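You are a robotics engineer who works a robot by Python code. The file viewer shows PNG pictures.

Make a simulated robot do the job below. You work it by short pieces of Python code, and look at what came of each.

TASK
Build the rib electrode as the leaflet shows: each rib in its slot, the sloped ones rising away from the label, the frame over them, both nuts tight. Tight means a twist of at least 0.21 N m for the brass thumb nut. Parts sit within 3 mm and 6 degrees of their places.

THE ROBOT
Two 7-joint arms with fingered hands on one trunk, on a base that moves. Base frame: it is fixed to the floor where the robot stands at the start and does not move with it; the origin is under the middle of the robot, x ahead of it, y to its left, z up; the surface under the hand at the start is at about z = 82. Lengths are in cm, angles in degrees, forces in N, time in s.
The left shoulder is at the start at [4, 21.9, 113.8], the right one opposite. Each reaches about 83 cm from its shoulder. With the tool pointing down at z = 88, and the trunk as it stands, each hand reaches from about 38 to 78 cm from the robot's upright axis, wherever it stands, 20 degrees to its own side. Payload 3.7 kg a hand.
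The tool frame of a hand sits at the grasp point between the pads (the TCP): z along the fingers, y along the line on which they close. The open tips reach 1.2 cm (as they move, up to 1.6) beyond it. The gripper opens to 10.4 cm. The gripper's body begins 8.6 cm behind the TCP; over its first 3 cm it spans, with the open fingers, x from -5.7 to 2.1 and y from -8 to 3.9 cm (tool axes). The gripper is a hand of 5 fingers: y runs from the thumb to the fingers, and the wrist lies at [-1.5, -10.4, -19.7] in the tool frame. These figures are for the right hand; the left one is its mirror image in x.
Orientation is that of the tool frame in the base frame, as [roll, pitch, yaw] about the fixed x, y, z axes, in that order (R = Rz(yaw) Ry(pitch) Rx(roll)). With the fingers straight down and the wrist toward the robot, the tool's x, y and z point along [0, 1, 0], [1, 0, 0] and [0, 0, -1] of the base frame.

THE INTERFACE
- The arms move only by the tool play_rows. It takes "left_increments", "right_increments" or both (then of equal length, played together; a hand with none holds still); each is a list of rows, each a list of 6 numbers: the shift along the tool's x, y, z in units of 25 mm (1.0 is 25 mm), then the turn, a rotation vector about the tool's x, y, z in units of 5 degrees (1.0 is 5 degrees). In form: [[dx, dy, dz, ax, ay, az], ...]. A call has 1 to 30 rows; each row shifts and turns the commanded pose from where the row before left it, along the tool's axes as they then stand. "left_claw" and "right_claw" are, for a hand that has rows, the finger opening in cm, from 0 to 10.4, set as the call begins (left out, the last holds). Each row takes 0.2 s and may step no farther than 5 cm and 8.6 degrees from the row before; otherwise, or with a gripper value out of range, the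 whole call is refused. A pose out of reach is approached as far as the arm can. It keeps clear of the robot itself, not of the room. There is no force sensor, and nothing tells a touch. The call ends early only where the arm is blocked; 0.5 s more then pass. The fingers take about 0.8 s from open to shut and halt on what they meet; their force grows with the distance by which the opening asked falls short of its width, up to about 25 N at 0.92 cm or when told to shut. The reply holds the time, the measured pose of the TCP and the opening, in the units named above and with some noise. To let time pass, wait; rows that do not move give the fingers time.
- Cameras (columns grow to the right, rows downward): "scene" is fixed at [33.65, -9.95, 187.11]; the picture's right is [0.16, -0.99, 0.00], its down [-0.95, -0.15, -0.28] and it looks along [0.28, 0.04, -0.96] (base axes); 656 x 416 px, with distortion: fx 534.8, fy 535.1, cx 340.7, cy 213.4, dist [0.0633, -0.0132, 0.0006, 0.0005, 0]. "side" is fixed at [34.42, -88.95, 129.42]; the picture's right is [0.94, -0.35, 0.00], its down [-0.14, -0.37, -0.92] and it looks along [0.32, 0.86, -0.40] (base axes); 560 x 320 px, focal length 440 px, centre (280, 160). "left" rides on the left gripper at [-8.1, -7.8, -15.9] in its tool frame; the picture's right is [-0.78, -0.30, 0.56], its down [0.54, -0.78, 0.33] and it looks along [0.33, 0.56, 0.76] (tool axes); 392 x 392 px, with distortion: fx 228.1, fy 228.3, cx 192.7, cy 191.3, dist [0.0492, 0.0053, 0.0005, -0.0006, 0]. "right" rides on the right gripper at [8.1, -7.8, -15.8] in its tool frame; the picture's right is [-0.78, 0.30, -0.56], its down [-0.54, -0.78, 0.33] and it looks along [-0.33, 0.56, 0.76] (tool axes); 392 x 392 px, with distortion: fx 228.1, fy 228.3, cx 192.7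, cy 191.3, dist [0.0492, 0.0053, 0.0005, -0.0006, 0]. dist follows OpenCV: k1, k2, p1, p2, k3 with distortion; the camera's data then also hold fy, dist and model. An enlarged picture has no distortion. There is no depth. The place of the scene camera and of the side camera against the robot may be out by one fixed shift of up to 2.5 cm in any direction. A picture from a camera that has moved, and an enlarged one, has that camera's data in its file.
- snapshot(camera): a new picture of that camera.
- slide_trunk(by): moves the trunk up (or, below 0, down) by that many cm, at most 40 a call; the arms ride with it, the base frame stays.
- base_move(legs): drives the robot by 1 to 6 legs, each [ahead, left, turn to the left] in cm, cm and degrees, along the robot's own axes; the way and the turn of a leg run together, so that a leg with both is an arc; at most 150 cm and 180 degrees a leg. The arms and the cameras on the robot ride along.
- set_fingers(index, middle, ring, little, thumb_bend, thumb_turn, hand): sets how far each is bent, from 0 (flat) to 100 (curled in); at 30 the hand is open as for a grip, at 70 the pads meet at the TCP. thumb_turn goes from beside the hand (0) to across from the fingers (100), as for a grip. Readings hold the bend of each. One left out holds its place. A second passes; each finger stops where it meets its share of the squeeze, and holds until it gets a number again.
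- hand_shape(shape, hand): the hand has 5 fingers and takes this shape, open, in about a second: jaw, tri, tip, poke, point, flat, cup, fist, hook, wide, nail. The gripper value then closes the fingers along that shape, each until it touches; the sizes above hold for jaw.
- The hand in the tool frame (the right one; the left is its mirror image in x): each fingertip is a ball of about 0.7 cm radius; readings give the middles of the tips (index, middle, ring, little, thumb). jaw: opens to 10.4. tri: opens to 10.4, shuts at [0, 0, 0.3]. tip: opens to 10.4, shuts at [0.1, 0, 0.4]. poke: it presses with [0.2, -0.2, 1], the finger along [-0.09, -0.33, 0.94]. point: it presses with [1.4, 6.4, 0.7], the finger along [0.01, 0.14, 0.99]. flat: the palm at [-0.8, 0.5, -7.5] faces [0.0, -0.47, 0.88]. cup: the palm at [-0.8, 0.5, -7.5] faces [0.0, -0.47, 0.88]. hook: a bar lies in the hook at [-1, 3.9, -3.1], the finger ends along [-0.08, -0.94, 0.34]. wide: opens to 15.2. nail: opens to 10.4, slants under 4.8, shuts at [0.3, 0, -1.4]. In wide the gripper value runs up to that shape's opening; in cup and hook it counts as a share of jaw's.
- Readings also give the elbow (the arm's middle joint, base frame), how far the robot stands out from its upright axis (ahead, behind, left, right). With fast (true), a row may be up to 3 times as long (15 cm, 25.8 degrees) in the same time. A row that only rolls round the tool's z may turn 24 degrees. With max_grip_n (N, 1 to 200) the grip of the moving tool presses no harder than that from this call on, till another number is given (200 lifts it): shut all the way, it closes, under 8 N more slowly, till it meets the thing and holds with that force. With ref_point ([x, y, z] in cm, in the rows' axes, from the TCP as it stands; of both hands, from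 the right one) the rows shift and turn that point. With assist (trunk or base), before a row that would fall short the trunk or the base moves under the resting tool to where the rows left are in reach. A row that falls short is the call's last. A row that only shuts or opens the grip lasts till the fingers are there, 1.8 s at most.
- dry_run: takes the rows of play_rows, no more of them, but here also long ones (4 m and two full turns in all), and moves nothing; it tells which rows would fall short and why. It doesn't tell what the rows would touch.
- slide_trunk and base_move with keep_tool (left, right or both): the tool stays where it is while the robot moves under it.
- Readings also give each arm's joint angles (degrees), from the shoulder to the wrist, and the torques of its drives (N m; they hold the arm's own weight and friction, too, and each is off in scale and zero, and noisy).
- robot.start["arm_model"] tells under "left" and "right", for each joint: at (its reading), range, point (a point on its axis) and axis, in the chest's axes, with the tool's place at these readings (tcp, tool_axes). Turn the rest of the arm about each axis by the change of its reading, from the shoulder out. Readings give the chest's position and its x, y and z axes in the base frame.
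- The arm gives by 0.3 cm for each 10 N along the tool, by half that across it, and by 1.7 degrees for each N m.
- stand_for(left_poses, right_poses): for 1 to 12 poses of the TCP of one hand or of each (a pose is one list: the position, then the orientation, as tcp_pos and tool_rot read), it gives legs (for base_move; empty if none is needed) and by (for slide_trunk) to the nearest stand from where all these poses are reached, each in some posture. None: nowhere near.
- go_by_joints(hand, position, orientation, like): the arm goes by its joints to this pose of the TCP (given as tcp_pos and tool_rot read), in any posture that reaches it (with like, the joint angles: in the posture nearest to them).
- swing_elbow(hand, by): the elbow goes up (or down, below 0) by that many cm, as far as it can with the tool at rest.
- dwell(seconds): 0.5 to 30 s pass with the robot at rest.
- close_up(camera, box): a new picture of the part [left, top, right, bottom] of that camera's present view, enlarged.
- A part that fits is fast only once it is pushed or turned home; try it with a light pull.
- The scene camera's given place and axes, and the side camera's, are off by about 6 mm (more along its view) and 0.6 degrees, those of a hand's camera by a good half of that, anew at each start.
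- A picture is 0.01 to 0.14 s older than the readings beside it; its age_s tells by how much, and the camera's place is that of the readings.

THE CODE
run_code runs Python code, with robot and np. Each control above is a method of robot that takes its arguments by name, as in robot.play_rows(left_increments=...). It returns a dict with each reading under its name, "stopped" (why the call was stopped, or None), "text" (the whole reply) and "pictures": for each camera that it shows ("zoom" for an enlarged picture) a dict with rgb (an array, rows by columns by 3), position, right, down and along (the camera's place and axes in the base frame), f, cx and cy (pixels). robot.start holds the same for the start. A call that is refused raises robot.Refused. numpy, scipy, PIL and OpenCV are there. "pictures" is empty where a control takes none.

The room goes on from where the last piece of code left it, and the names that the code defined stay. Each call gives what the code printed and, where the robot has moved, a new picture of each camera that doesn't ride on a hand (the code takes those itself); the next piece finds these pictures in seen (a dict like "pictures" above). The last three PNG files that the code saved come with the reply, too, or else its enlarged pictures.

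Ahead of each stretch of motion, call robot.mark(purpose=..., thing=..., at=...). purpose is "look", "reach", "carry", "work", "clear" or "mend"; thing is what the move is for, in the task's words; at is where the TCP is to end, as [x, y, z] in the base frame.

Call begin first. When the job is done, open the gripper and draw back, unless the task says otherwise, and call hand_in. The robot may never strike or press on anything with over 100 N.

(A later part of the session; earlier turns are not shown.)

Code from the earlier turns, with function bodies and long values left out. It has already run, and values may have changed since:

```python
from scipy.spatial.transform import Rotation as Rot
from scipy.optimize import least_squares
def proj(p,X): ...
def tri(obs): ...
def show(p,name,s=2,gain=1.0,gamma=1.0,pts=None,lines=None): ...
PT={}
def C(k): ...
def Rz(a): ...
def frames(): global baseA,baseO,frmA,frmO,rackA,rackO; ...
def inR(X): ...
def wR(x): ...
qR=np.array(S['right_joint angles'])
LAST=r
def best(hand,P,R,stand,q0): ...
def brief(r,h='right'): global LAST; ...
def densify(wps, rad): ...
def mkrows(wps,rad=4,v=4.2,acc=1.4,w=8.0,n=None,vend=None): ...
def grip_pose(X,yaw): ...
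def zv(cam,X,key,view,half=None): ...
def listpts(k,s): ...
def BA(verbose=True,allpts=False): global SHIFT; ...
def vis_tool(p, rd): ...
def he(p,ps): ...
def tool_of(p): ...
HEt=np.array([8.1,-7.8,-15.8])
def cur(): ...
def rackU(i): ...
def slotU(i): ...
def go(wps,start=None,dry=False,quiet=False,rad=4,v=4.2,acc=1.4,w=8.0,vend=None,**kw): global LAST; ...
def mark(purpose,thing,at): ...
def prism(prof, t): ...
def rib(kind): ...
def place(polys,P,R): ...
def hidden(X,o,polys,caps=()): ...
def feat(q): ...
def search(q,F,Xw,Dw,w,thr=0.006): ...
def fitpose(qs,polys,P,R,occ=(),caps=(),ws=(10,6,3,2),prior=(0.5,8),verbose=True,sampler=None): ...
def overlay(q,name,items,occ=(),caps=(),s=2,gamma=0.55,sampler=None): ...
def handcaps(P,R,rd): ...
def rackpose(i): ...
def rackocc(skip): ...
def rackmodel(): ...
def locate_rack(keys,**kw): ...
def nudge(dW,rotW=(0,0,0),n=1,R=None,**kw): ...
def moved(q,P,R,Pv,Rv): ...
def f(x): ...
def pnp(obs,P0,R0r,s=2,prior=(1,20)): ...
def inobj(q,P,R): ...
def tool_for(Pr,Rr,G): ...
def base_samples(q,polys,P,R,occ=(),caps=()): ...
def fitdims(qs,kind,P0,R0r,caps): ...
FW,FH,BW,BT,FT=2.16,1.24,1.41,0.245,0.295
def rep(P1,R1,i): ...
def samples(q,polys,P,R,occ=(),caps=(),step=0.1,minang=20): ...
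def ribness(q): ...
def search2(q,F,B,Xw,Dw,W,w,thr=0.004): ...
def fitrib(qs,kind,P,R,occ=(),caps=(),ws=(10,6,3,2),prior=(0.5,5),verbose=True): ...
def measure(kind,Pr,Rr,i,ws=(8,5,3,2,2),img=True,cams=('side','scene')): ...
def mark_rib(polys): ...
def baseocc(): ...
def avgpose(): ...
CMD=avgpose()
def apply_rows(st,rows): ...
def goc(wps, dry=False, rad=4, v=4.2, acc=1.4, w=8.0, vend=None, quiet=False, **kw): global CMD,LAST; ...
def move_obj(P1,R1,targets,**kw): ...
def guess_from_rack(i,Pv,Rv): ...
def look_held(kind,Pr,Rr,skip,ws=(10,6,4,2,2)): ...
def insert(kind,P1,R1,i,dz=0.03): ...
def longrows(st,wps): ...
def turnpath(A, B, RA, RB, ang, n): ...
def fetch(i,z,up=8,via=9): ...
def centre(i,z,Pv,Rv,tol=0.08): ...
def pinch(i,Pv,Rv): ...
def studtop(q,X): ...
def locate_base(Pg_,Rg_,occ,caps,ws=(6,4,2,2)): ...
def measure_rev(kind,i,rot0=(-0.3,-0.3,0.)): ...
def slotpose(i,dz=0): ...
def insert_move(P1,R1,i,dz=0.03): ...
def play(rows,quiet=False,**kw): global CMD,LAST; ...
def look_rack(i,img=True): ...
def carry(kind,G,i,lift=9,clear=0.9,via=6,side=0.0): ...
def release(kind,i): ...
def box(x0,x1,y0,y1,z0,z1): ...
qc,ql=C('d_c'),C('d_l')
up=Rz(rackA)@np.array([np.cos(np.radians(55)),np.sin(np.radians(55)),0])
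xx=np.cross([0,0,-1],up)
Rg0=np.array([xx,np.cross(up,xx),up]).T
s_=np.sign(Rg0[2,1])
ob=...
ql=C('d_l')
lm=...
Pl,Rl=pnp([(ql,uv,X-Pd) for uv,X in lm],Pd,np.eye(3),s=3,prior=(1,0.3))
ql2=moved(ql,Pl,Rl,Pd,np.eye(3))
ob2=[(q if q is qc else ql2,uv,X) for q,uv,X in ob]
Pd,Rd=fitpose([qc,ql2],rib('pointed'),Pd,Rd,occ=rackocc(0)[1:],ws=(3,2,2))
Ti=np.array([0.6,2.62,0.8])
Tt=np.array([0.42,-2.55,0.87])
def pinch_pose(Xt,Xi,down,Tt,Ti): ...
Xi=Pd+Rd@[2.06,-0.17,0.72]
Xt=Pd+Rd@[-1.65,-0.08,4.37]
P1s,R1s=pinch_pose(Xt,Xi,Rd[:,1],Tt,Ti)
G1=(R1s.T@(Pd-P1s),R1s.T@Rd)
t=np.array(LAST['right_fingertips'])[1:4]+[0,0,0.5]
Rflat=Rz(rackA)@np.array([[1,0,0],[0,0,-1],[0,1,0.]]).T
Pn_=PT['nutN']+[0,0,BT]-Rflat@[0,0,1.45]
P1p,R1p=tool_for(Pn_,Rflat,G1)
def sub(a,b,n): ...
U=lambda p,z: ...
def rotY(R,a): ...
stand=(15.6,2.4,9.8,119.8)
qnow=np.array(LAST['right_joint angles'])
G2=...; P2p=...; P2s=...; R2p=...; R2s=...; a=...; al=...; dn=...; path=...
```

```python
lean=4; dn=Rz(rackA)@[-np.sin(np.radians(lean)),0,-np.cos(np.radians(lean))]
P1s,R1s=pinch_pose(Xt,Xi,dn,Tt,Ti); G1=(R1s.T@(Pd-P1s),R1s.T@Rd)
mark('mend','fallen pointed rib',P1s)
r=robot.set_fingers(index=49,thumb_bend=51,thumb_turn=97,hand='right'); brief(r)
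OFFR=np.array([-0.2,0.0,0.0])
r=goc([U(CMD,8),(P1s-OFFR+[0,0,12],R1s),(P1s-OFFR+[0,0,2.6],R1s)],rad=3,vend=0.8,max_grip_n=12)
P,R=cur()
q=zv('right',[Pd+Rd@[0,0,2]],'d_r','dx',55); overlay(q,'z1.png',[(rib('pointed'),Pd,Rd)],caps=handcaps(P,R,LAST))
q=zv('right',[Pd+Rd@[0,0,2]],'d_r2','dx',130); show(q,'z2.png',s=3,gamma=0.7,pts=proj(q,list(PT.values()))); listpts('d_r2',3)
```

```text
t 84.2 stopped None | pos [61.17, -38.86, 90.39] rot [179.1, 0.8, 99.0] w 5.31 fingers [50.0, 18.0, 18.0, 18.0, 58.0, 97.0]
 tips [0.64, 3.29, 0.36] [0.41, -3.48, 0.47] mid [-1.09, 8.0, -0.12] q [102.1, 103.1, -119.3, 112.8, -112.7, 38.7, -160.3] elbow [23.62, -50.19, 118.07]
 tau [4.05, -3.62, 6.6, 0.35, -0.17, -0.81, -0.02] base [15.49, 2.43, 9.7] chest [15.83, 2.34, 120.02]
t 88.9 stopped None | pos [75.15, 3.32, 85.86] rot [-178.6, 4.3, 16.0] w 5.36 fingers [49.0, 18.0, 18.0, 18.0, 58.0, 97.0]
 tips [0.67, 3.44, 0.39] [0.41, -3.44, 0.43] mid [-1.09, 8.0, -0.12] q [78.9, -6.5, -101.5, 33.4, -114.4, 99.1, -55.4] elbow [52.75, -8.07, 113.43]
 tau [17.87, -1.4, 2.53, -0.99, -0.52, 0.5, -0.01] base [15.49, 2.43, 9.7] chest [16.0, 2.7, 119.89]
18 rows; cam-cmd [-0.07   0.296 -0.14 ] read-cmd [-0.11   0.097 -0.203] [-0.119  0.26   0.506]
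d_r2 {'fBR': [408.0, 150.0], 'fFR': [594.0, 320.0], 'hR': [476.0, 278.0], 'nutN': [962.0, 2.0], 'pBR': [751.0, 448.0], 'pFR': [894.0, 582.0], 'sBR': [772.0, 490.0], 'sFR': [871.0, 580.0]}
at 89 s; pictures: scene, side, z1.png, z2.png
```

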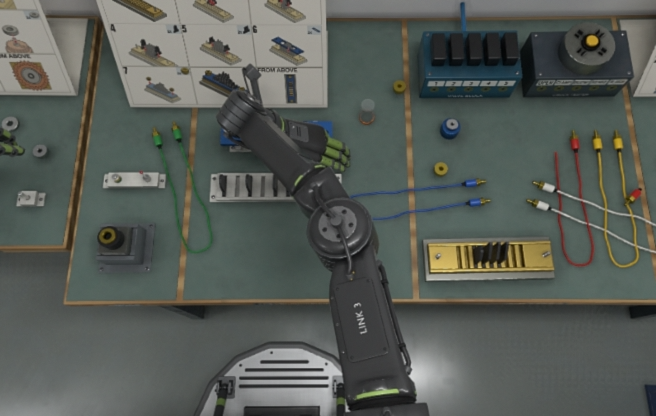

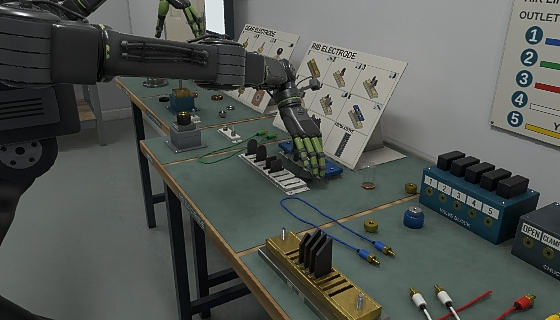

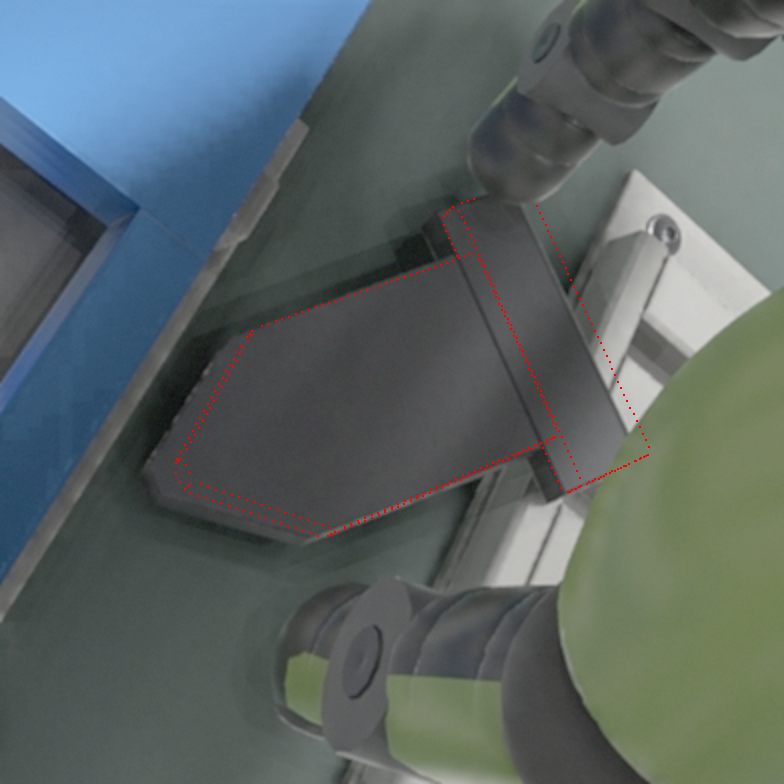

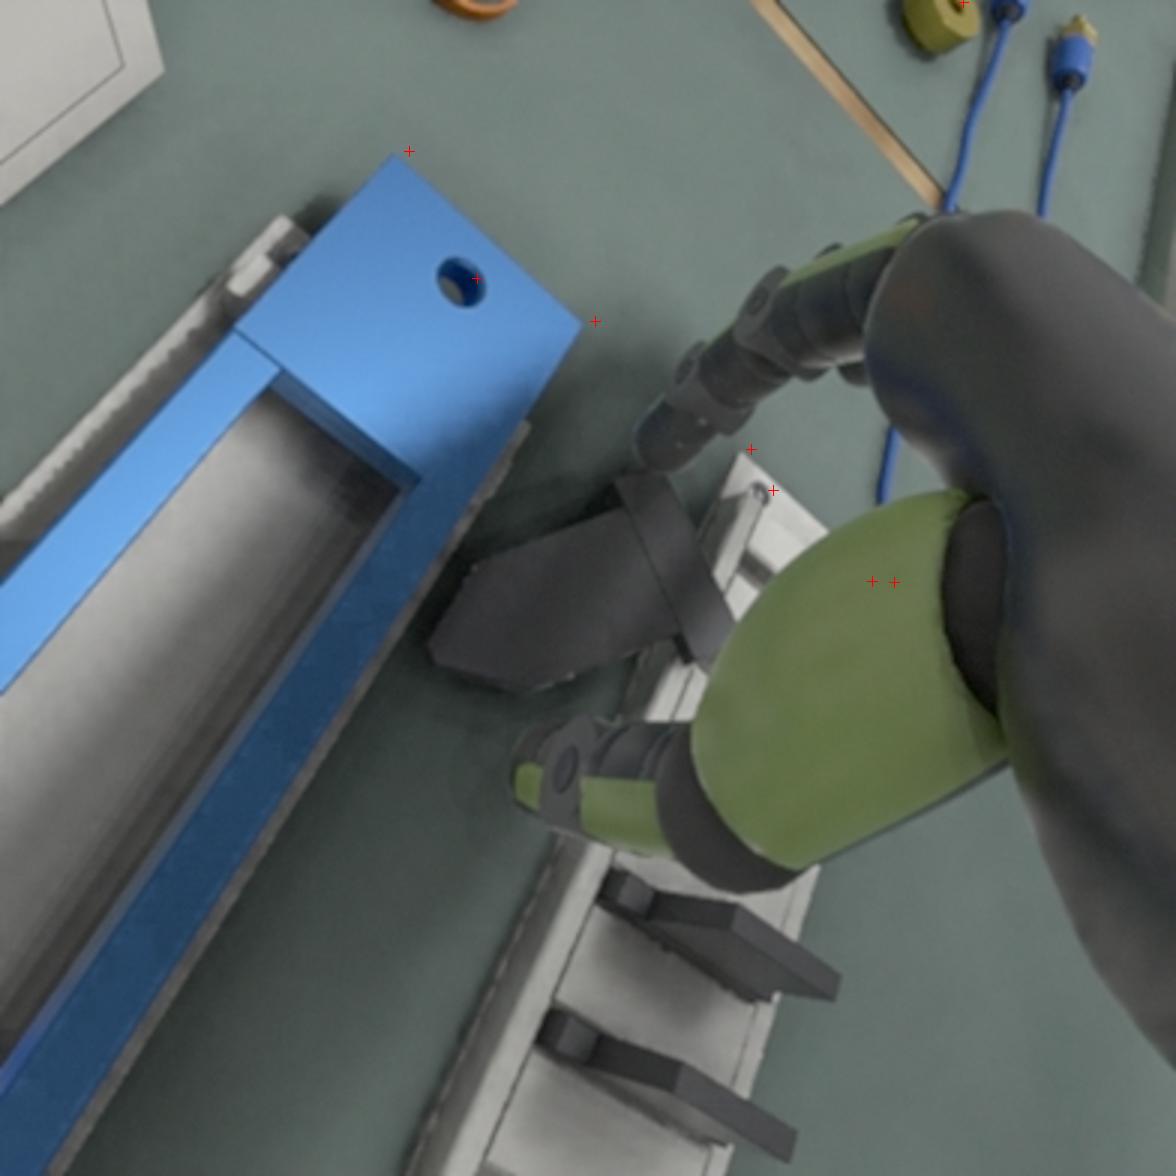

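```python
q2=C('d_r2'); q1=C('d_r')
lm=[(q2,(396,154),PT['fBR']),(q2,(583,325),PT['fFR']),(q2,(461,282),PT['hR']),(q2,(741,453),PT['pBR']),(q2,(759,493),PT['sBR']),(q2,(841,977),wR([-BW,rackU(6)-BT,85.95])),(q2,(796,1131),wR([-BW,-BT,85.95])),(q2,(740,903),wR([BW,rackU(6)-BT,85.95]))]
Pl,Rl=pnp([(q,uv,X-Pd) for q,uv,X in lm],Pd,np.eye(3),s=3,prior=(1,0.3)); print(Pl-Pd)
Pv,Rv=Rl.T@(P-Pl)+Pd,Rl.T@R; print('vis-cmd',Pv-CMD[0])
q1=moved(q1,Pl,Rl,Pd,np.eye(3)); caps=handcaps(Pv,Rv,LAST)+[(Pv+Rv@[0,-4.6,-5.5],Pv+Rv@[-1,-4,-9],2.8)]
Pd2,Rd2=fitpose([qc,ql2,q1],rib('pointed'),Pd,Rd,occ=rackocc(0)[1:],ws=(5,3,2,2)); print(inR(Pd2),Rot.from_matrix(Rd2@Rd.T).as_rotvec(degrees=True))
overlay(q1,'z1.png',[(rib('pointed'),Pd2,Rd2)],caps=caps)
tips=np.array(LAST['right_fingertips']); Ti=tips[0]+[0,-0.1,0.42]; Tt=tips[4]+[0,0,0.55]
Xi=Pd2+Rd2@[2.36,0,0.8]; Xi[2]=82.58; Xc=Pd2+Rd2@[-1.65,-0.05,4.37]; Xt=Xi+(Xc-Xi)/np.linalg.norm(Xc-Xi)*np.linalg.norm(Ti-Tt)
P1s,R1s=pinch_pose(Xt,Xi,dn,Tt,Ti); print(Rd2.T@(Xi-Pd2),inR(Xi),inR(Xt),P1s-Pv,Rot.from_matrix(R1s@Rv.T).as_rotvec(degrees=True))
```

```text
pnp res [-0.5  0.1 -0.3 -0.   0.7  0.1 -0.1 -0.2  1.1  0.4 -0.1 -0.5  0.4  0.3 -0.6 -0.1]
[ 0.103  0.236 -0.137]
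vis-cmd [-0.168  0.061 -0.006]
fit n [254, 289, 284] med|r| 0.42 inl 0.75 d [-0.027 -0.057  0.012 -1.064  0.421 -0.236] sd [0.006 0.009 0.005 0.226 0.153 0.235]
[ 4.292 -8.522 82.943] [-1.12   0.28  -0.174]
[ 2.323 -0.194  0.767] [ 6.571 -9.358 82.58 ] [ 5.414 -2.67  82.563] [-0.144  0.48  -2.557] [-0.038 -0.546  1.395]
at 89 s; pictures: z1.png
```

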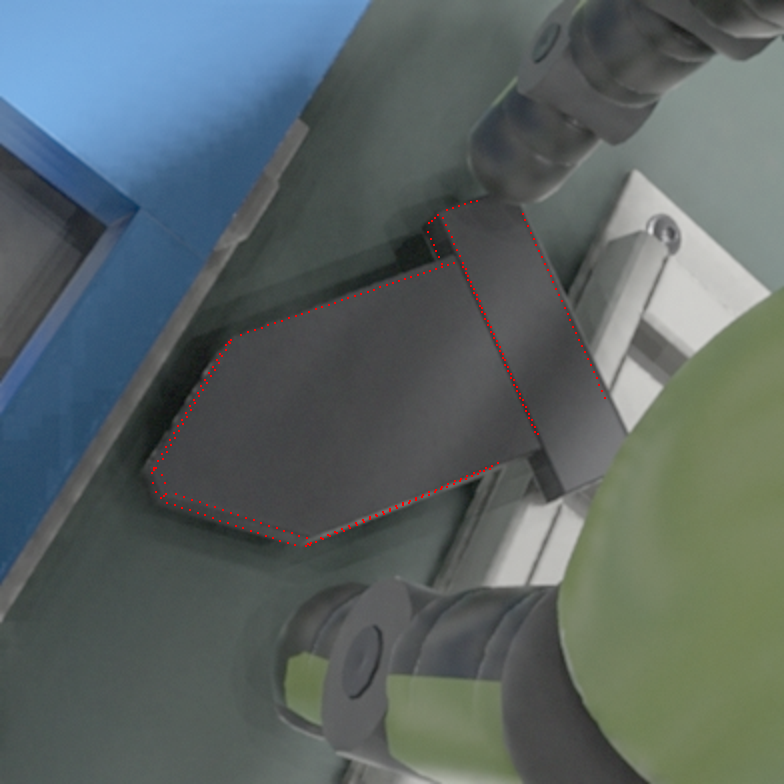

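```python
Pd,Rd=Pd2,Rd2
tgt=(CMD[0]+P1s-Pv+[0,0,0.06],R1s@Rv.T@CMD[1])
r=goc([U(tgt,1.5),tgt],rad=0.5,v=0.7,acc=0.3)
P,R=cur(); caps=handcaps(P,R,LAST)+[(P+R@[0,-4.6,-5.5],P+R@[-1,-4,-9],2.8)]
q=zv('right',[Pd+Rd@[0,0,2]],'d_r','dx',60)
Pf,Rf=fitpose([q],rib('pointed'),Pd+[0.1,0.2,-0.1],Rd,caps=caps,ws=(12,8,4,2,2),prior=(0.1,0.3))
tips=np.array(LAST['right_fingertips']); print('balls in rib',[Rf.T@(P+R@x-Pf) for x in (tips[0]+[0,-0.1,0.42],tips[4]+[0,0,0.55])])
overlay(q,'z1.png',[(rib('pointed'),Pf,Rf)],caps=caps)
q=zv('side',[Pd+Rd@[0,0,2]],'d_s','',40); overlay(q,'z2.png',[(rib('pointed'),Pd,Rd)],caps=caps)
```

```text
t 90.3 stopped None | pos [75.02, 3.84, 83.35] rot [-178.9, 3.9, 17.2] w 5.36 fingers [49.0, 18.0, 18.0, 18.0, 58.0, 97.0]
 tips [0.67, 3.44, 0.39] [0.41, -3.44, 0.43] mid [-1.09, 8.0, -0.12] q [75.9, -8.0, -100.1, 30.8, -118.2, 96.9, -56.2] elbow [51.9, -7.24, 111.75]
 tau [17.23, -2.34, 2.1, -0.8, -0.59, 0.37, 0.03] base [15.49, 2.43, 9.7] chest [15.84, 2.71, 119.7]
5 rows; cam-cmd [-0.146  0.103 -0.155] read-cmd [-0.096  0.137 -0.217] [-0.264  0.334  0.331]
fit n [233] med|r| 0.35 inl 0.83 d [ 0.056 -0.097  0.083  3.565  0.912 10.756] sd [0.025 0.07  0.044 0.542 0.346 0.582]
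balls in rib [array([ 2.206, -0.468,  0.547]), array([-2.72 ,  0.928,  5.002])]
at 90 s; pictures: scene, side, z1.png, z2.png
```

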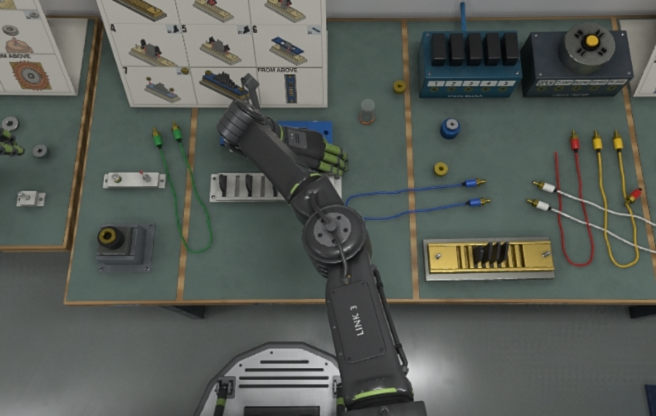

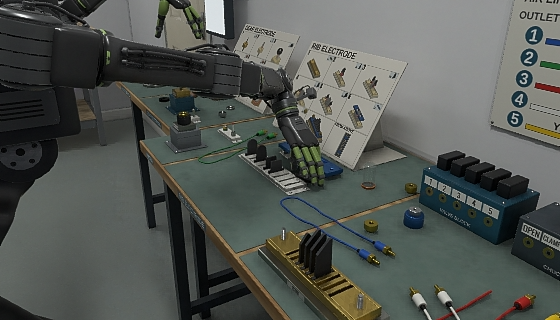

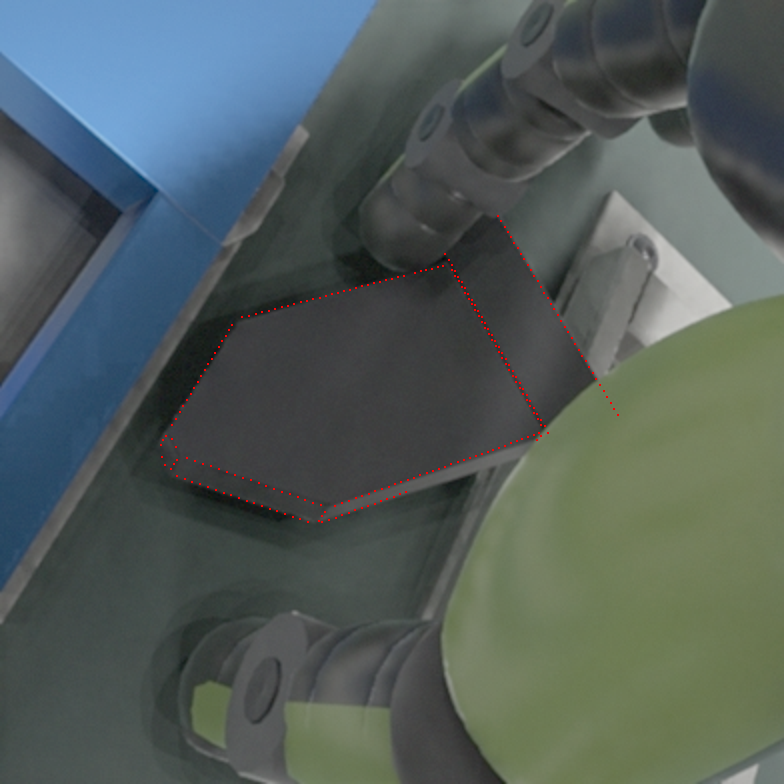

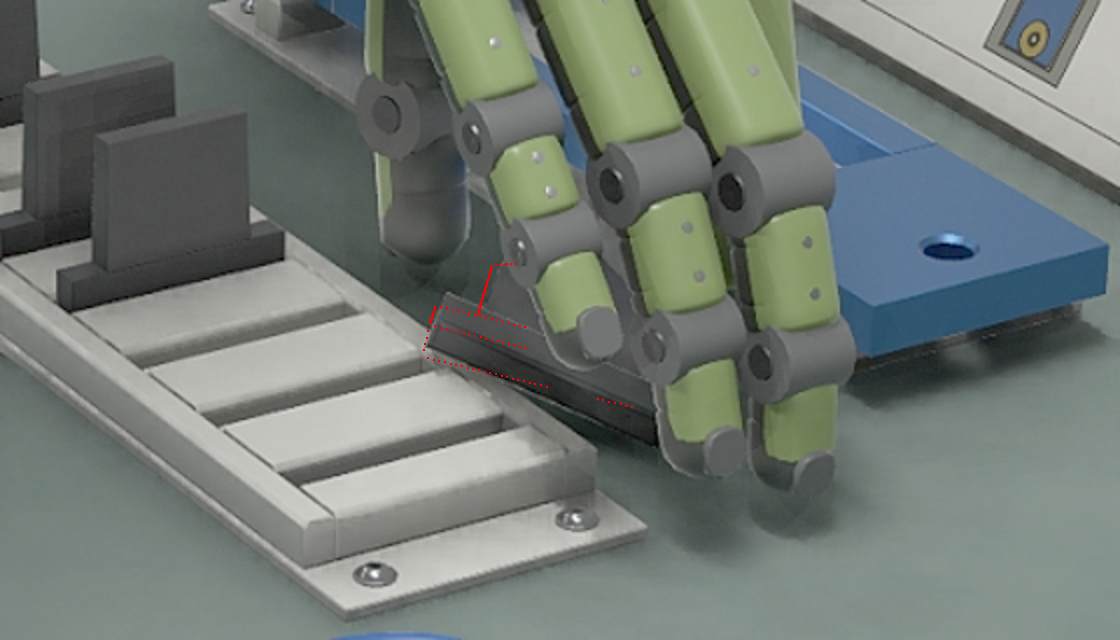

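```python
d=Rd@[0.08,0,0.4]; d[2]=0.03
r=goc([(CMD[0]+d,CMD[1])],v=0.3,acc=0.3)
def look_fallen(Pg_,Rg_):
    P,R=cur(); caps=handcaps(P,R,LAST)+[(P+R@[0,-4.6,-5.5],P+R@[-1,-4,-9],2.8)]
    q=zv('right',[Pd+Rd@[0,0,2]],'d_r','dx',60)
    Pf,Rf=fitpose([q],rib('pointed'),Pg_,Rg_,caps=caps,ws=(12,8,4,2,2),prior=(0.1,1))
    tips=np.array(LAST['right_fingertips']); print('balls in rib',[Rf.T@(P+R@x-Pf) for x in (tips[0]+[0,-0.1,0.42],tips[4]+[0,0,0.55])],'turn',Rot.from_matrix(Rd.T@Rf).as_rotvec(degrees=True))
    overlay(q,'z1.png',[(rib('pointed'),Pf,Rf)],caps=caps)
    q=zv('side',[Pd+Rd@[0,0,2]],'d_s','',40); overlay(q,'z2.png',[(rib('pointed'),Pd,Rd)],caps=caps)
    return Pf,Rf
Pf,Rf=look_fallen(Pf,Rd)
```

```text
t 91.1 stopped None | pos [75.34, 4.06, 83.42] rot [-178.9, 3.9, 17.2] w 5.36 fingers [49.0, 18.0, 18.0, 18.0, 58.0, 97.0]
 tips [0.67, 3.44, 0.39] [0.41, -3.44, 0.43] mid [-1.09, 8.0, -0.12] q [75.7, -10.0, -100.2, 26.9, -118.2, 96.2, -57.9] elbow [51.6, -6.29, 111.62]
 tau [16.9, -1.72, 1.92, -0.63, -0.64, 0.35, -0.01] base [15.49, 2.43, 9.7] chest [15.84, 2.73, 119.7]
2 rows; cam-cmd [-0.257  0.207  0.056] read-cmd [-0.026  0.046 -0.177] [-0.264  0.334  0.331]
fit n [226] med|r| 0.41 inl 0.81 d [-0.176 -0.217 -0.019 -1.531  1.01   3.103] sd [0.025 0.063 0.041 0.694 0.337 0.81 ]
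balls in rib [array([ 2.292, -0.307,  0.937]), array([-2.781,  0.032,  5.434])] turn [-1.531  1.01   3.103]
at 91 s; pictures: scene, side, z1.png, z2.png
```

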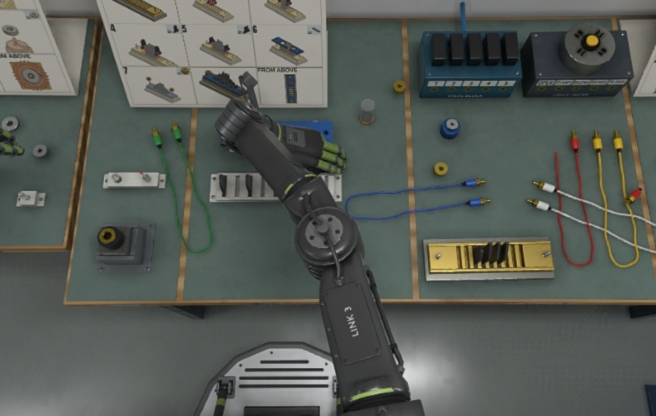

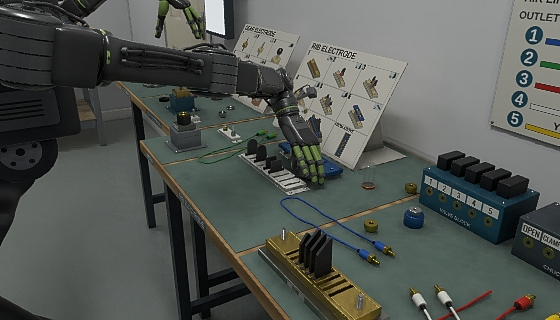

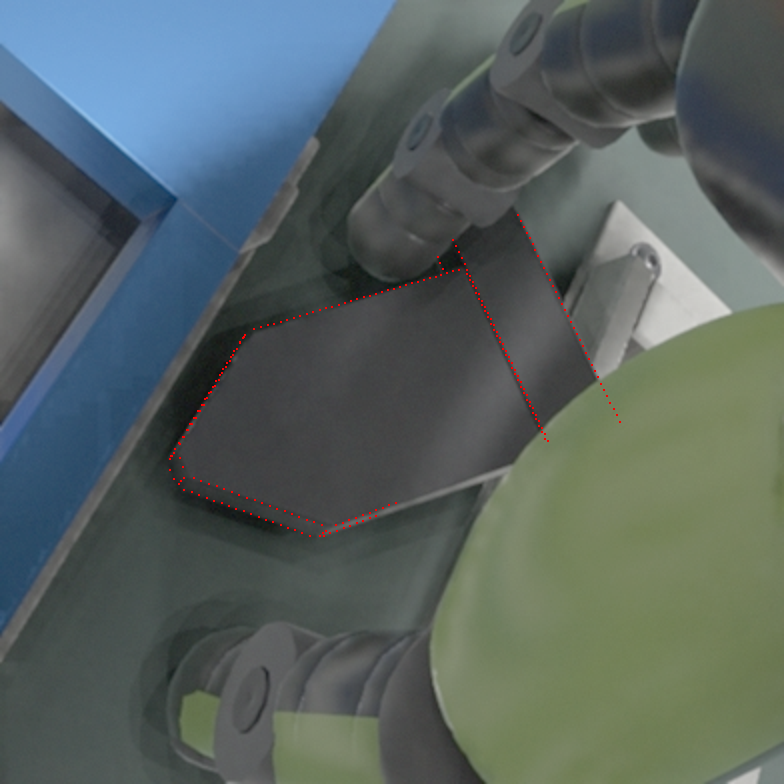

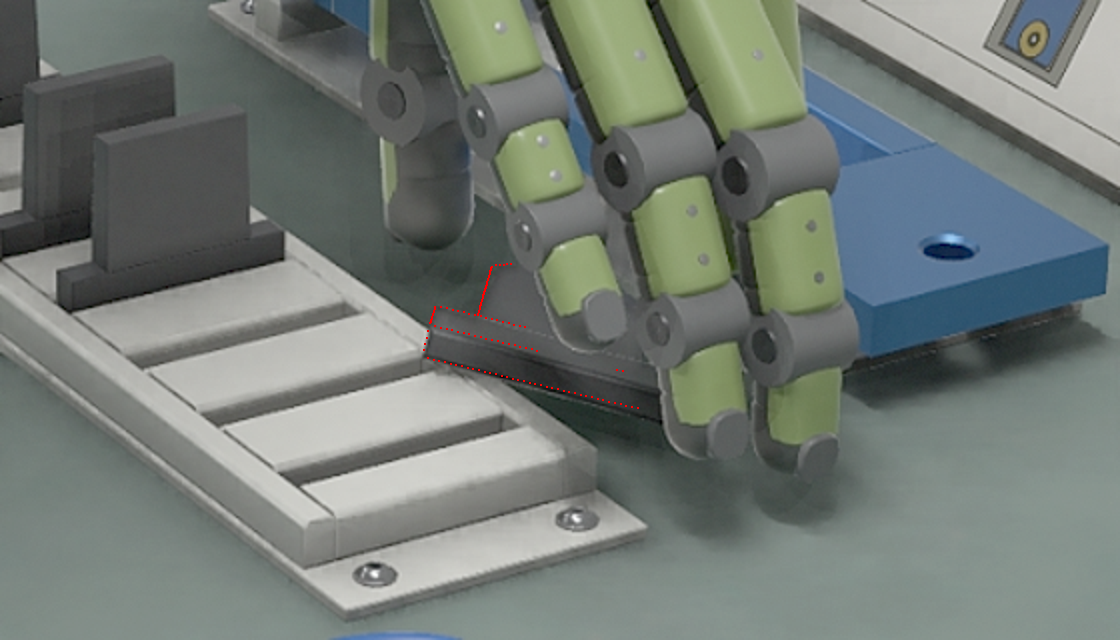

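```python
q1=C('d_r'); qs_=C('d_s')
lm=[(q1,(617,201),PT['pBR']),(q1,(648,258),PT['sBR'])]
Pl,Rl=pnp([(q,uv,X-Pd) for q,uv,X in lm]+[(q1,(245,333),Rd@[BW,-BT,3.54]),(q1,(328,524),Rd@[-BW,-BT,3.54]),(q1,(466,268),Rd@[BW,-BT,0])],Pd,np.eye(3),s=2,prior=(0.3,0.2)); print(Pl-Pd)
q1=moved(q1,Pl,Rl,Pd,np.eye(3))
X,e=tri([(q1,np.array([232,690])/2),(qs_,np.array([428,205])/2)]); print('thumb',inR(X),e,Rd.T@(X-Pd))
P,R=cur(); Pv,Rv=Rl.T@(P-Pl)+Pd,Rl.T@R; tips=np.array(LAST['right_fingertips'])
for x in (tips[0]+[0,-0.1,0.42],tips[4]+[0,0,0.55]): print(inR(Pv+Rv@x),Rd.T@(Pv+Rv@x-Pd))
```

```text
pnp res [-0.9 -2.3  0.1  0.3  2.1 -0.8  0.4  2.5 -2.5  0.1]
[ 0.075  0.219 -0.028]
thumb [ 5.626 -2.372 83.016] [0.036, 0.036] [-2.807 -0.508  5.609]
[ 6.688 -9.134 82.768] [ 2.24  -0.409  0.981]
[ 5.533 -2.446 82.746] [-2.784 -0.222  5.541]
at 91 s; pictures: none, as the robot has not moved
```

```python
r=goc([U(CMD,-0.2)],v=0.3,acc=0.3,quiet=True)
r=robot.set_fingers(index=52,thumb_bend=63,hand='right'); brief(r)
Pf,Rf=look_fallen(Pd+(Pl-Pd),Rd)
```

```text
1 rows; cam-cmd [-0.034  0.106  0.012] read-cmd [-0.116  0.046 -0.067] [-0.425  0.18   0.343]
t 93.1 stopped None | pos [75.23, 3.93, 83.16] rot [-179.1, 3.8, 17.2] w 3.28 fingers [53.0, 18.0, 18.0, 18.0, 62.0, 99.0]
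 tips [0.5, 2.82, 0.31] [0.27, -1.84, 0.28] mid [-1.09, 8.0, -0.12] q [75.4, -10.2, -100.4, 26.5, -118.3, 95.9, -58.0] elbow [51.38, -6.16, 111.55]
 tau [16.37, -1.5, 2.09, -0.71, -0.45, 0.16, 0.0] base [15.49, 2.43, 9.7] chest [15.81, 2.72, 119.7]
fit n [134] med|r| 0.35 inl 0.76 d [-0.389  0.189 -0.206 -5.802  9.696  2.888] sd [0.03  0.102 0.069 1.347 0.32  1.404]
balls in rib [array([ 1.864, -0.63 ,  1.894]), array([-2.006, -0.606,  4.318])] turn [-5.802  9.696  2.888]
at 94 s; pictures: scene, side, z1.png, z2.png
```

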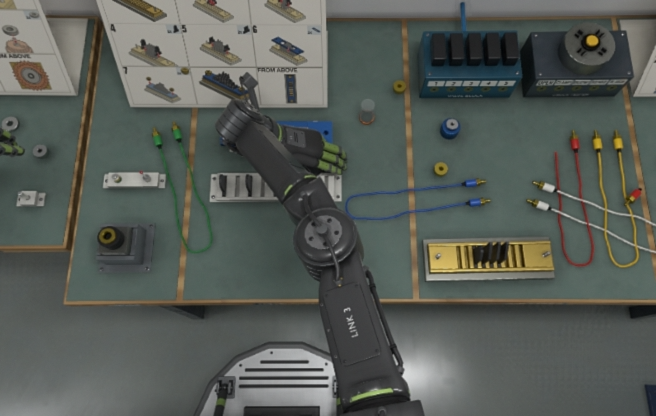

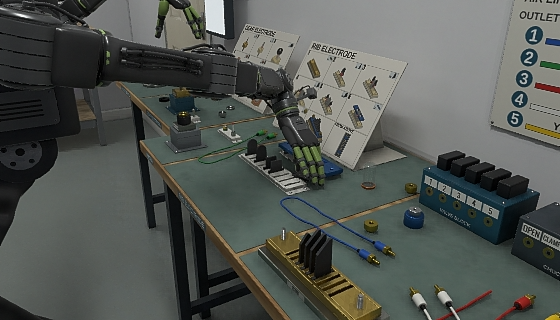

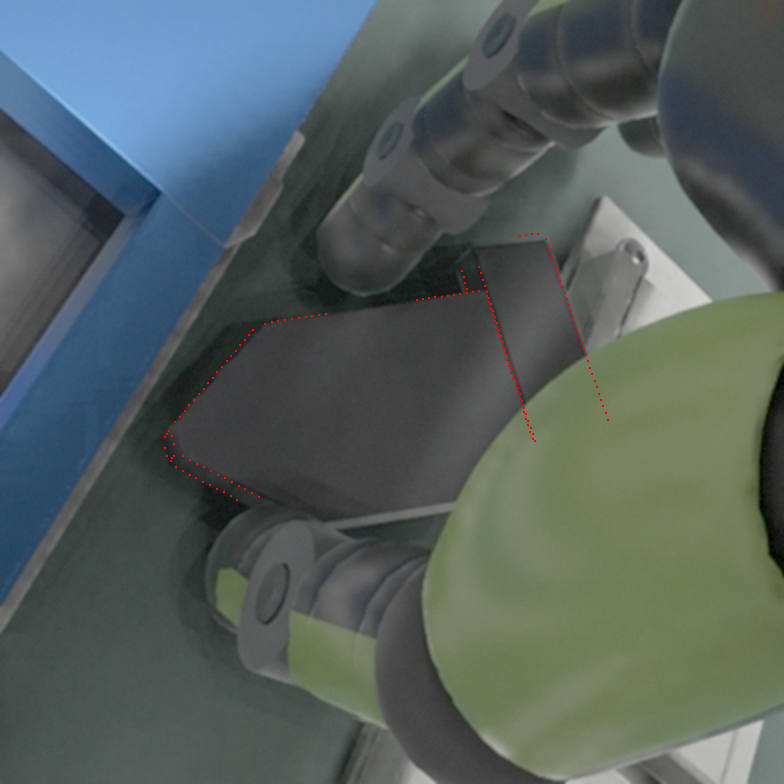

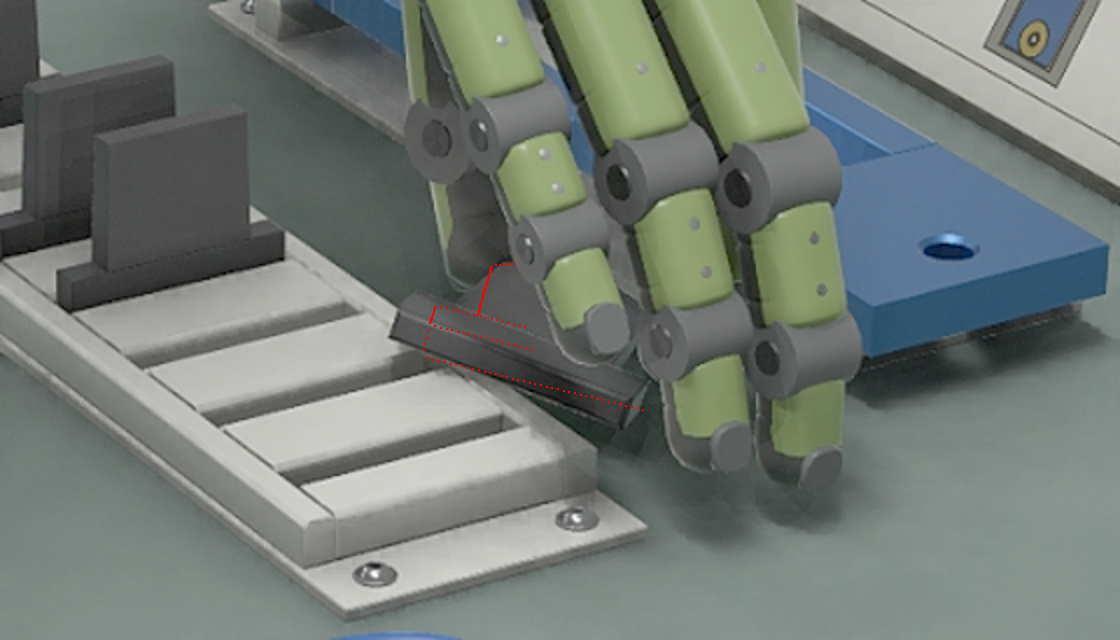

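```python
q1=C('d_r'); qs_=C('d_s'); P,R=cur()
q2=zv('right',[Pd+Rd@[0,0,2]],'d_r2','dx',130); show(q2,'z1.png',s=3,gamma=0.6,pts=proj(q2,list(PT.values()))); listpts('d_r2',3)
ql=zv('left',[Pd+Rd@[0,0,2]],'d_l','g1l',33); show(ql,'z2.png',s=3,gamma=0.5)
```

```text
d_r2 {'fBR': [410.0, 117.0], 'fFR': [599.0, 304.0], 'hR': [481.0, 252.0], 'nutN': [948.0, 8.0], 'pBR': [749.0, 451.0], 'pFR': [894.0, 596.0], 'sBR': [772.0, 494.0], 'sFR': [873.0, 593.0]}
at 94 s; pictures: z1.png, z2.png
```

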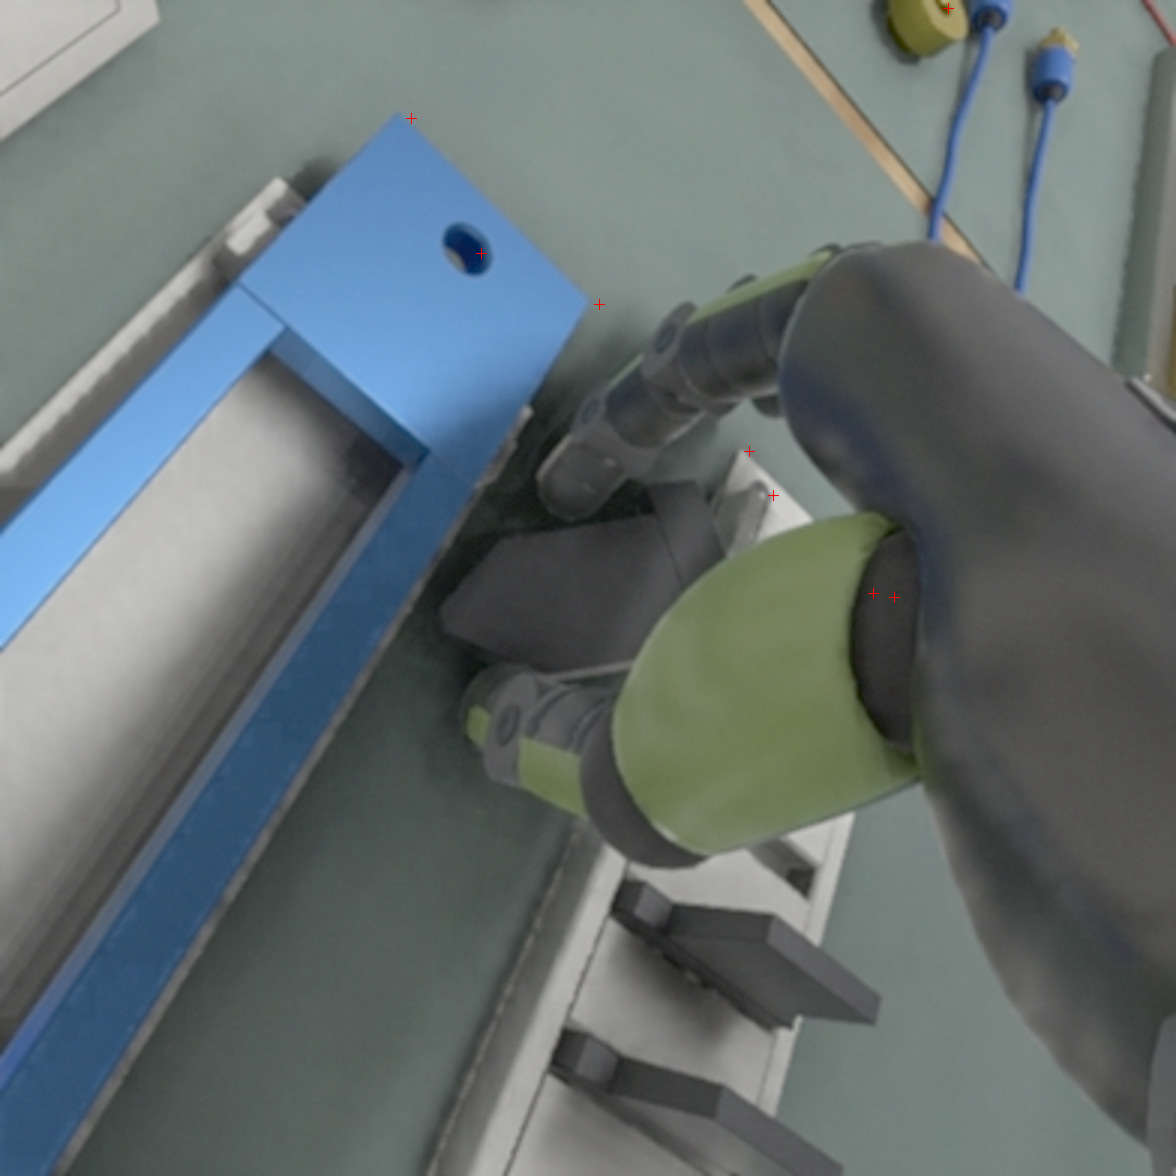

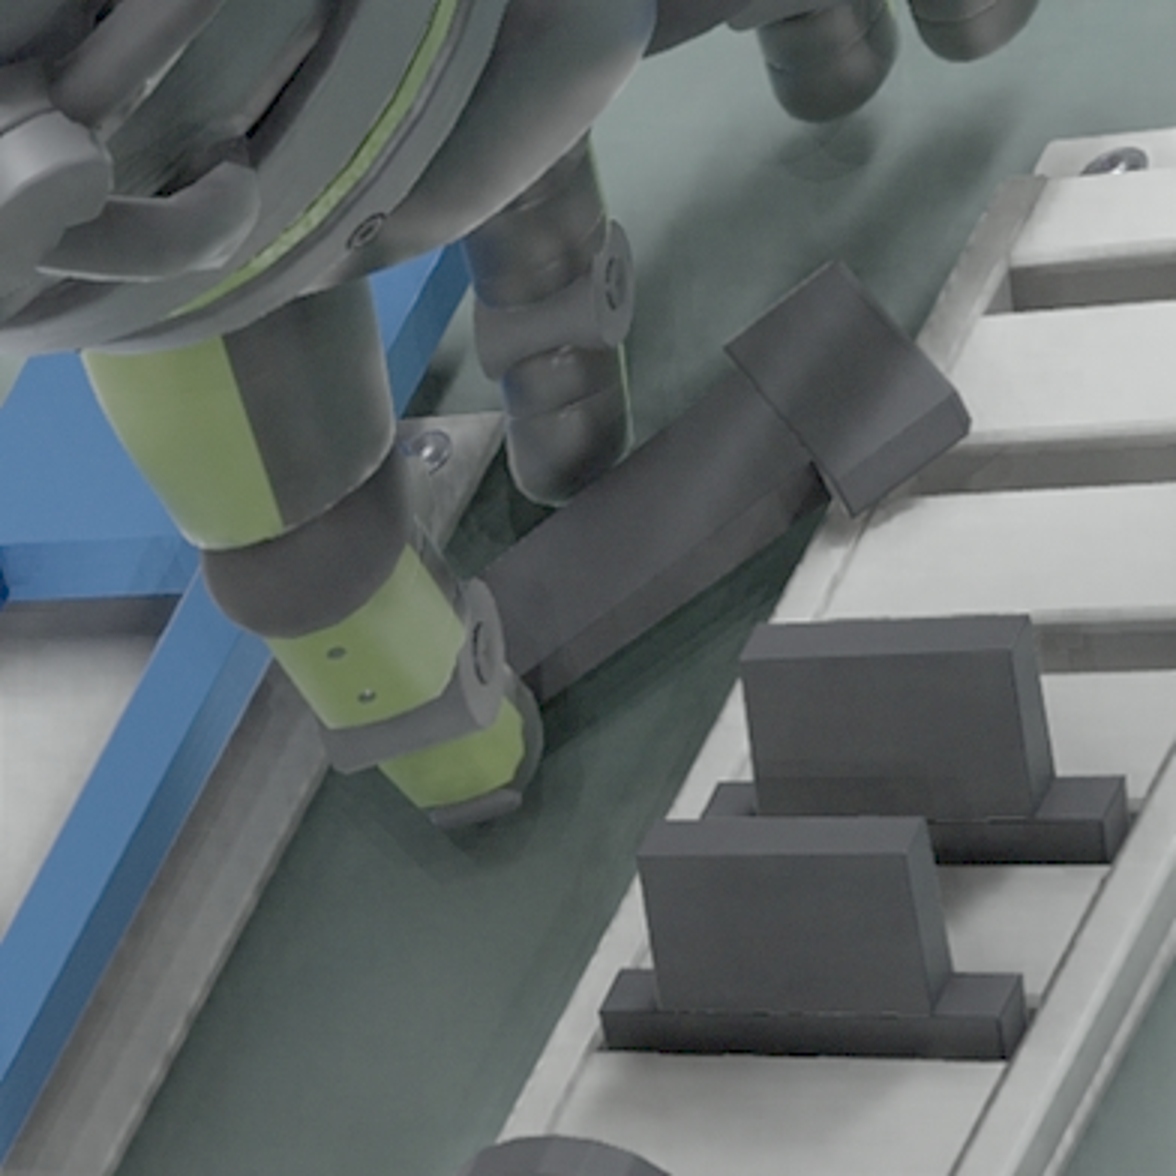

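```python
def register(q_list,lm,s=3,prior=(1,0.25)):
    O=np.mean([X for _,_,X in lm],0)
    Pl,Rl=pnp([(q,uv,X-O) for q,uv,X in lm],O,np.eye(3),s=s,prior=prior); print('shift',Pl-O)
    return [moved(q,Pl,Rl,O,np.eye(3)) for q in q_list],(lambda P,R:(Rl.T@(P-Pl)+O,Rl.T@R))
(q1r,q2r),fx=register([q1,q2],[(q2,(399,112),PT['fBR']),(q2,(587,299),PT['fFR']),(q2,(467,249),PT['hR']),(q2,(740,450),PT['pBR']),(q2,(881,999),wR([-BW,rackU(6)-BT,85.95])),(q2,(776,915),wR([BW,rackU(6)-BT,85.95])),(q2,(724,1086),wR([BW,-BT,85.95]))])
Pv,Rv=fx(P,R); print('vis-cmd',Pv-CMD[0])
(qlr,),_=register([ql],[(ql,(1048,141),PT['pBR']),(ql,(651,821),wR([BW,-BT,85.95])),(ql,(923,816),wR([-BW,-BT,85.95])),(ql,(758,625),wR([BW,rackU(6)-BT,85.95])),(ql,(1030,616),wR([-BW,rackU(6)-BT,85.95]))],prior=(0.3,0.1))
ob=[(q1r,(472,247),[FW,-FT,0]),(q1r,(546,239),[FW,-FT,-FH]),(q1r,(486,292),[BW,-BT,0]),(q1r,(255,324),[BW,-BT,3.54]),(qs_,(400,311),[-FW,-FT,-FH]),(qs_,(388,336),[-FW,FT,-FH]),(qs_,(633,405),[FW,-FT,-FH]),(qs_,(623,429),[FW,FT,-FH]),(qs_,(417,291),[-FW,-FT,0])]
ob+=[(qlr,np.array(uv)*2/3,X) for uv,X in [((724,348),[FW,-FT,0]),((834,260),[FW,-FT,-FH]),((957,391),[-FW,-FT,-FH]),((832,484),[-FW,-FT,0]),((852,516),[-FW,FT,0])]]
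Pd,Rd=pnp(ob,Pd,Rd,prior=(3,60)); print(inR(Pd)); print(Rz(rackA).T@Rd)
for n,X in dict(ff=[FW,FT,0],fn=[-FW,FT,0],shf=[BW,BT,3.54],shn=[-BW,BT,3.54],tip=[0.17,BT,5.06]).items(): print(n,inR(Pd+Rd@X))
for n,o in dict(index=[(q1r,np.array([366,246])/2),(qlr,np.array([568,445])/3)],thumb=[(q1r,np.array([263,570])/2),(qs_,np.array([484,245])/2),(qlr,np.array([478,745])/3)]).items():
    X,e=tri(o); print(n,inR(X),e,Rd.T@(X-Pd),'tool',Rv.T@(X-Pv))
tips=np.array(LAST['right_fingertips'])
for x in (tips[0]+[0,-0.12,0.42],tips[4]+[0,0.15,0.52]): print(inR(Pv+Rv@x),Rd.T@(Pv+Rv@x-Pd))
overlay(q1r,'z1.png',[(rib('pointed'),Pd,Rd)])
```

```text
pnp res [-0.8  0.   0.4  0.6  0.3 -0.2  0.4 -0.2  0.1 -0.1 -0.4 -0.2  0.1  0.2]
shift [0.205 0.223 0.039]
vis-cmd [-0.232 -0.114  0.067]
pnp res [-0.   0.2  1.3 -0.2  0.1  0.5 -0.4  0.1 -0.5 -0.5]
shift [-0.052 -0.069  0.217]
pnp res [-0.1 -2.3 -1.3 -3.4  0.6 -2.   3.5 -0.3  0.1 -3.4  0.3 -0.3 -1.3 -2.9 -2.3  0.8 -0.6  1.3  2.1  1.5 -1.9  2.4 -5.9  1.   0.7 -0.6  2.3  0.5]
[ 3.73  -8.441 82.949]
[[ 0.622 -0.377  0.686]
 [-0.738  0.011  0.675]
 [-0.262 -0.926 -0.272]]
ff [  4.963 -10.031  82.109]
fn [ 2.274 -6.845 83.242]
shf [ 6.942 -7.089 81.39 ]
shn [ 5.187 -5.009 82.13 ]
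tip [ 7.213 -5.148 81.303]
index [ 6.64  -8.738 82.64 ] [0.046, 0.046] [ 2.111 -0.815  1.879] tool [0.603 2.803 0.742]
thumb [ 5.75  -3.995 82.797] [0.136, 0.039, 0.137] [-1.982 -0.575  4.429] tool [ 0.321 -2.018  0.678]
[ 6.525 -8.65  82.66 ] [ 1.969 -0.79   1.855]
[ 5.734 -4.325 82.674] [-1.717 -0.458  4.228]
at 94 s; pictures: z1.png
```

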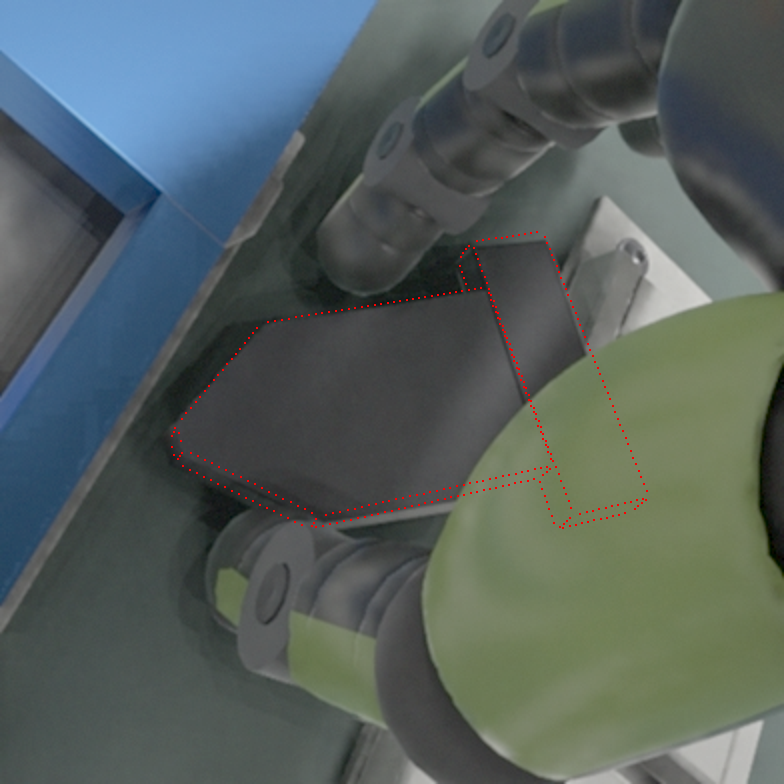

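```python
def pnp_c(obs,P0,R0r,cons,s=2):
    def f(x):
        Rr=R0r@Rot.from_rotvec(np.radians(x[3:])).as_matrix(); Pp=P0+x[:3]
        return np.concatenate([proj(q,Pp+Rr@np.array(X))[0]-np.array(uv)/s for q,uv,X in obs]+[[((Pp+Rr@np.array(X))[2]-z)/0.01] for X,z in cons])
    o=least_squares(f,np.zeros(6)); print('res',o.fun.round(1))
    return P0+o.x[:3],R0r@Rot.from_rotvec(np.radians(o.x[3:])).as_matrix()
ob3=ob+[(q1r,(166,434),[0.17,-BT,5.15]),(q1r,(170,458),[-0.17,-BT,5.15])]
Pd,Rd=pnp_c(ob3,Pd,Rd,[([BW,BT,3.54],81.85)]); print(inR(Pd)); print(Rz(rackA).T@Rd)
for n,X in dict(ff=[FW,FT,0],fn=[-FW,FT,0],shf=[BW,BT,3.54],shn=[-BW,BT,3.54],tip=[0.17,BT,5.06]).items(): print(n,inR(Pd+Rd@X))
for x in (tips[0]+[0,-0.12,0.42],tips[4]+[0,0.1,0.52]): print(inR(Pv+Rv@x),Rd.T@(Pv+Rv@x-Pd))
overlay(q1r,'z1.png',[(rib('pointed'),Pd,Rd)]); overlay(qlr,'z2.png',[(rib('pointed'),Pd,Rd)]); overlay(qs_,'z3.png',[(rib('pointed'),Pd,Rd)])
```

```text
res [-0.9 -1.9 -3.7 -2.4  0.  -1.1  5.9 -0.7 -1.8 -2.1 -0.8  0.9 -1.4 -5.6 -1.6 -2.1 -2.4 -0.5 -2.8  2.  -5.8  4.7 -4.8  3.3  0.8 -0.2  0.8  1.9  6.6 -2.9  8.1
 -2.4 -4.2]
[ 3.781 -8.323 83.037]
[[ 0.652 -0.3    0.696]
 [-0.719  0.047  0.694]
 [-0.241 -0.953 -0.185]]
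ff [ 5.101 -9.862 82.234]
fn [ 2.284 -6.756 83.277]
shf [ 7.092 -6.87  81.808]
shn [ 5.253 -4.843 82.489]
tip [ 7.342 -4.925 81.826]
[ 6.525 -8.65  82.66 ] [ 2.115 -0.481  1.754]
[ 5.727 -4.276 82.675] [-1.554 -0.048  4.229]
at 94 s; pictures: z1.png, z2.png, z3.png
```

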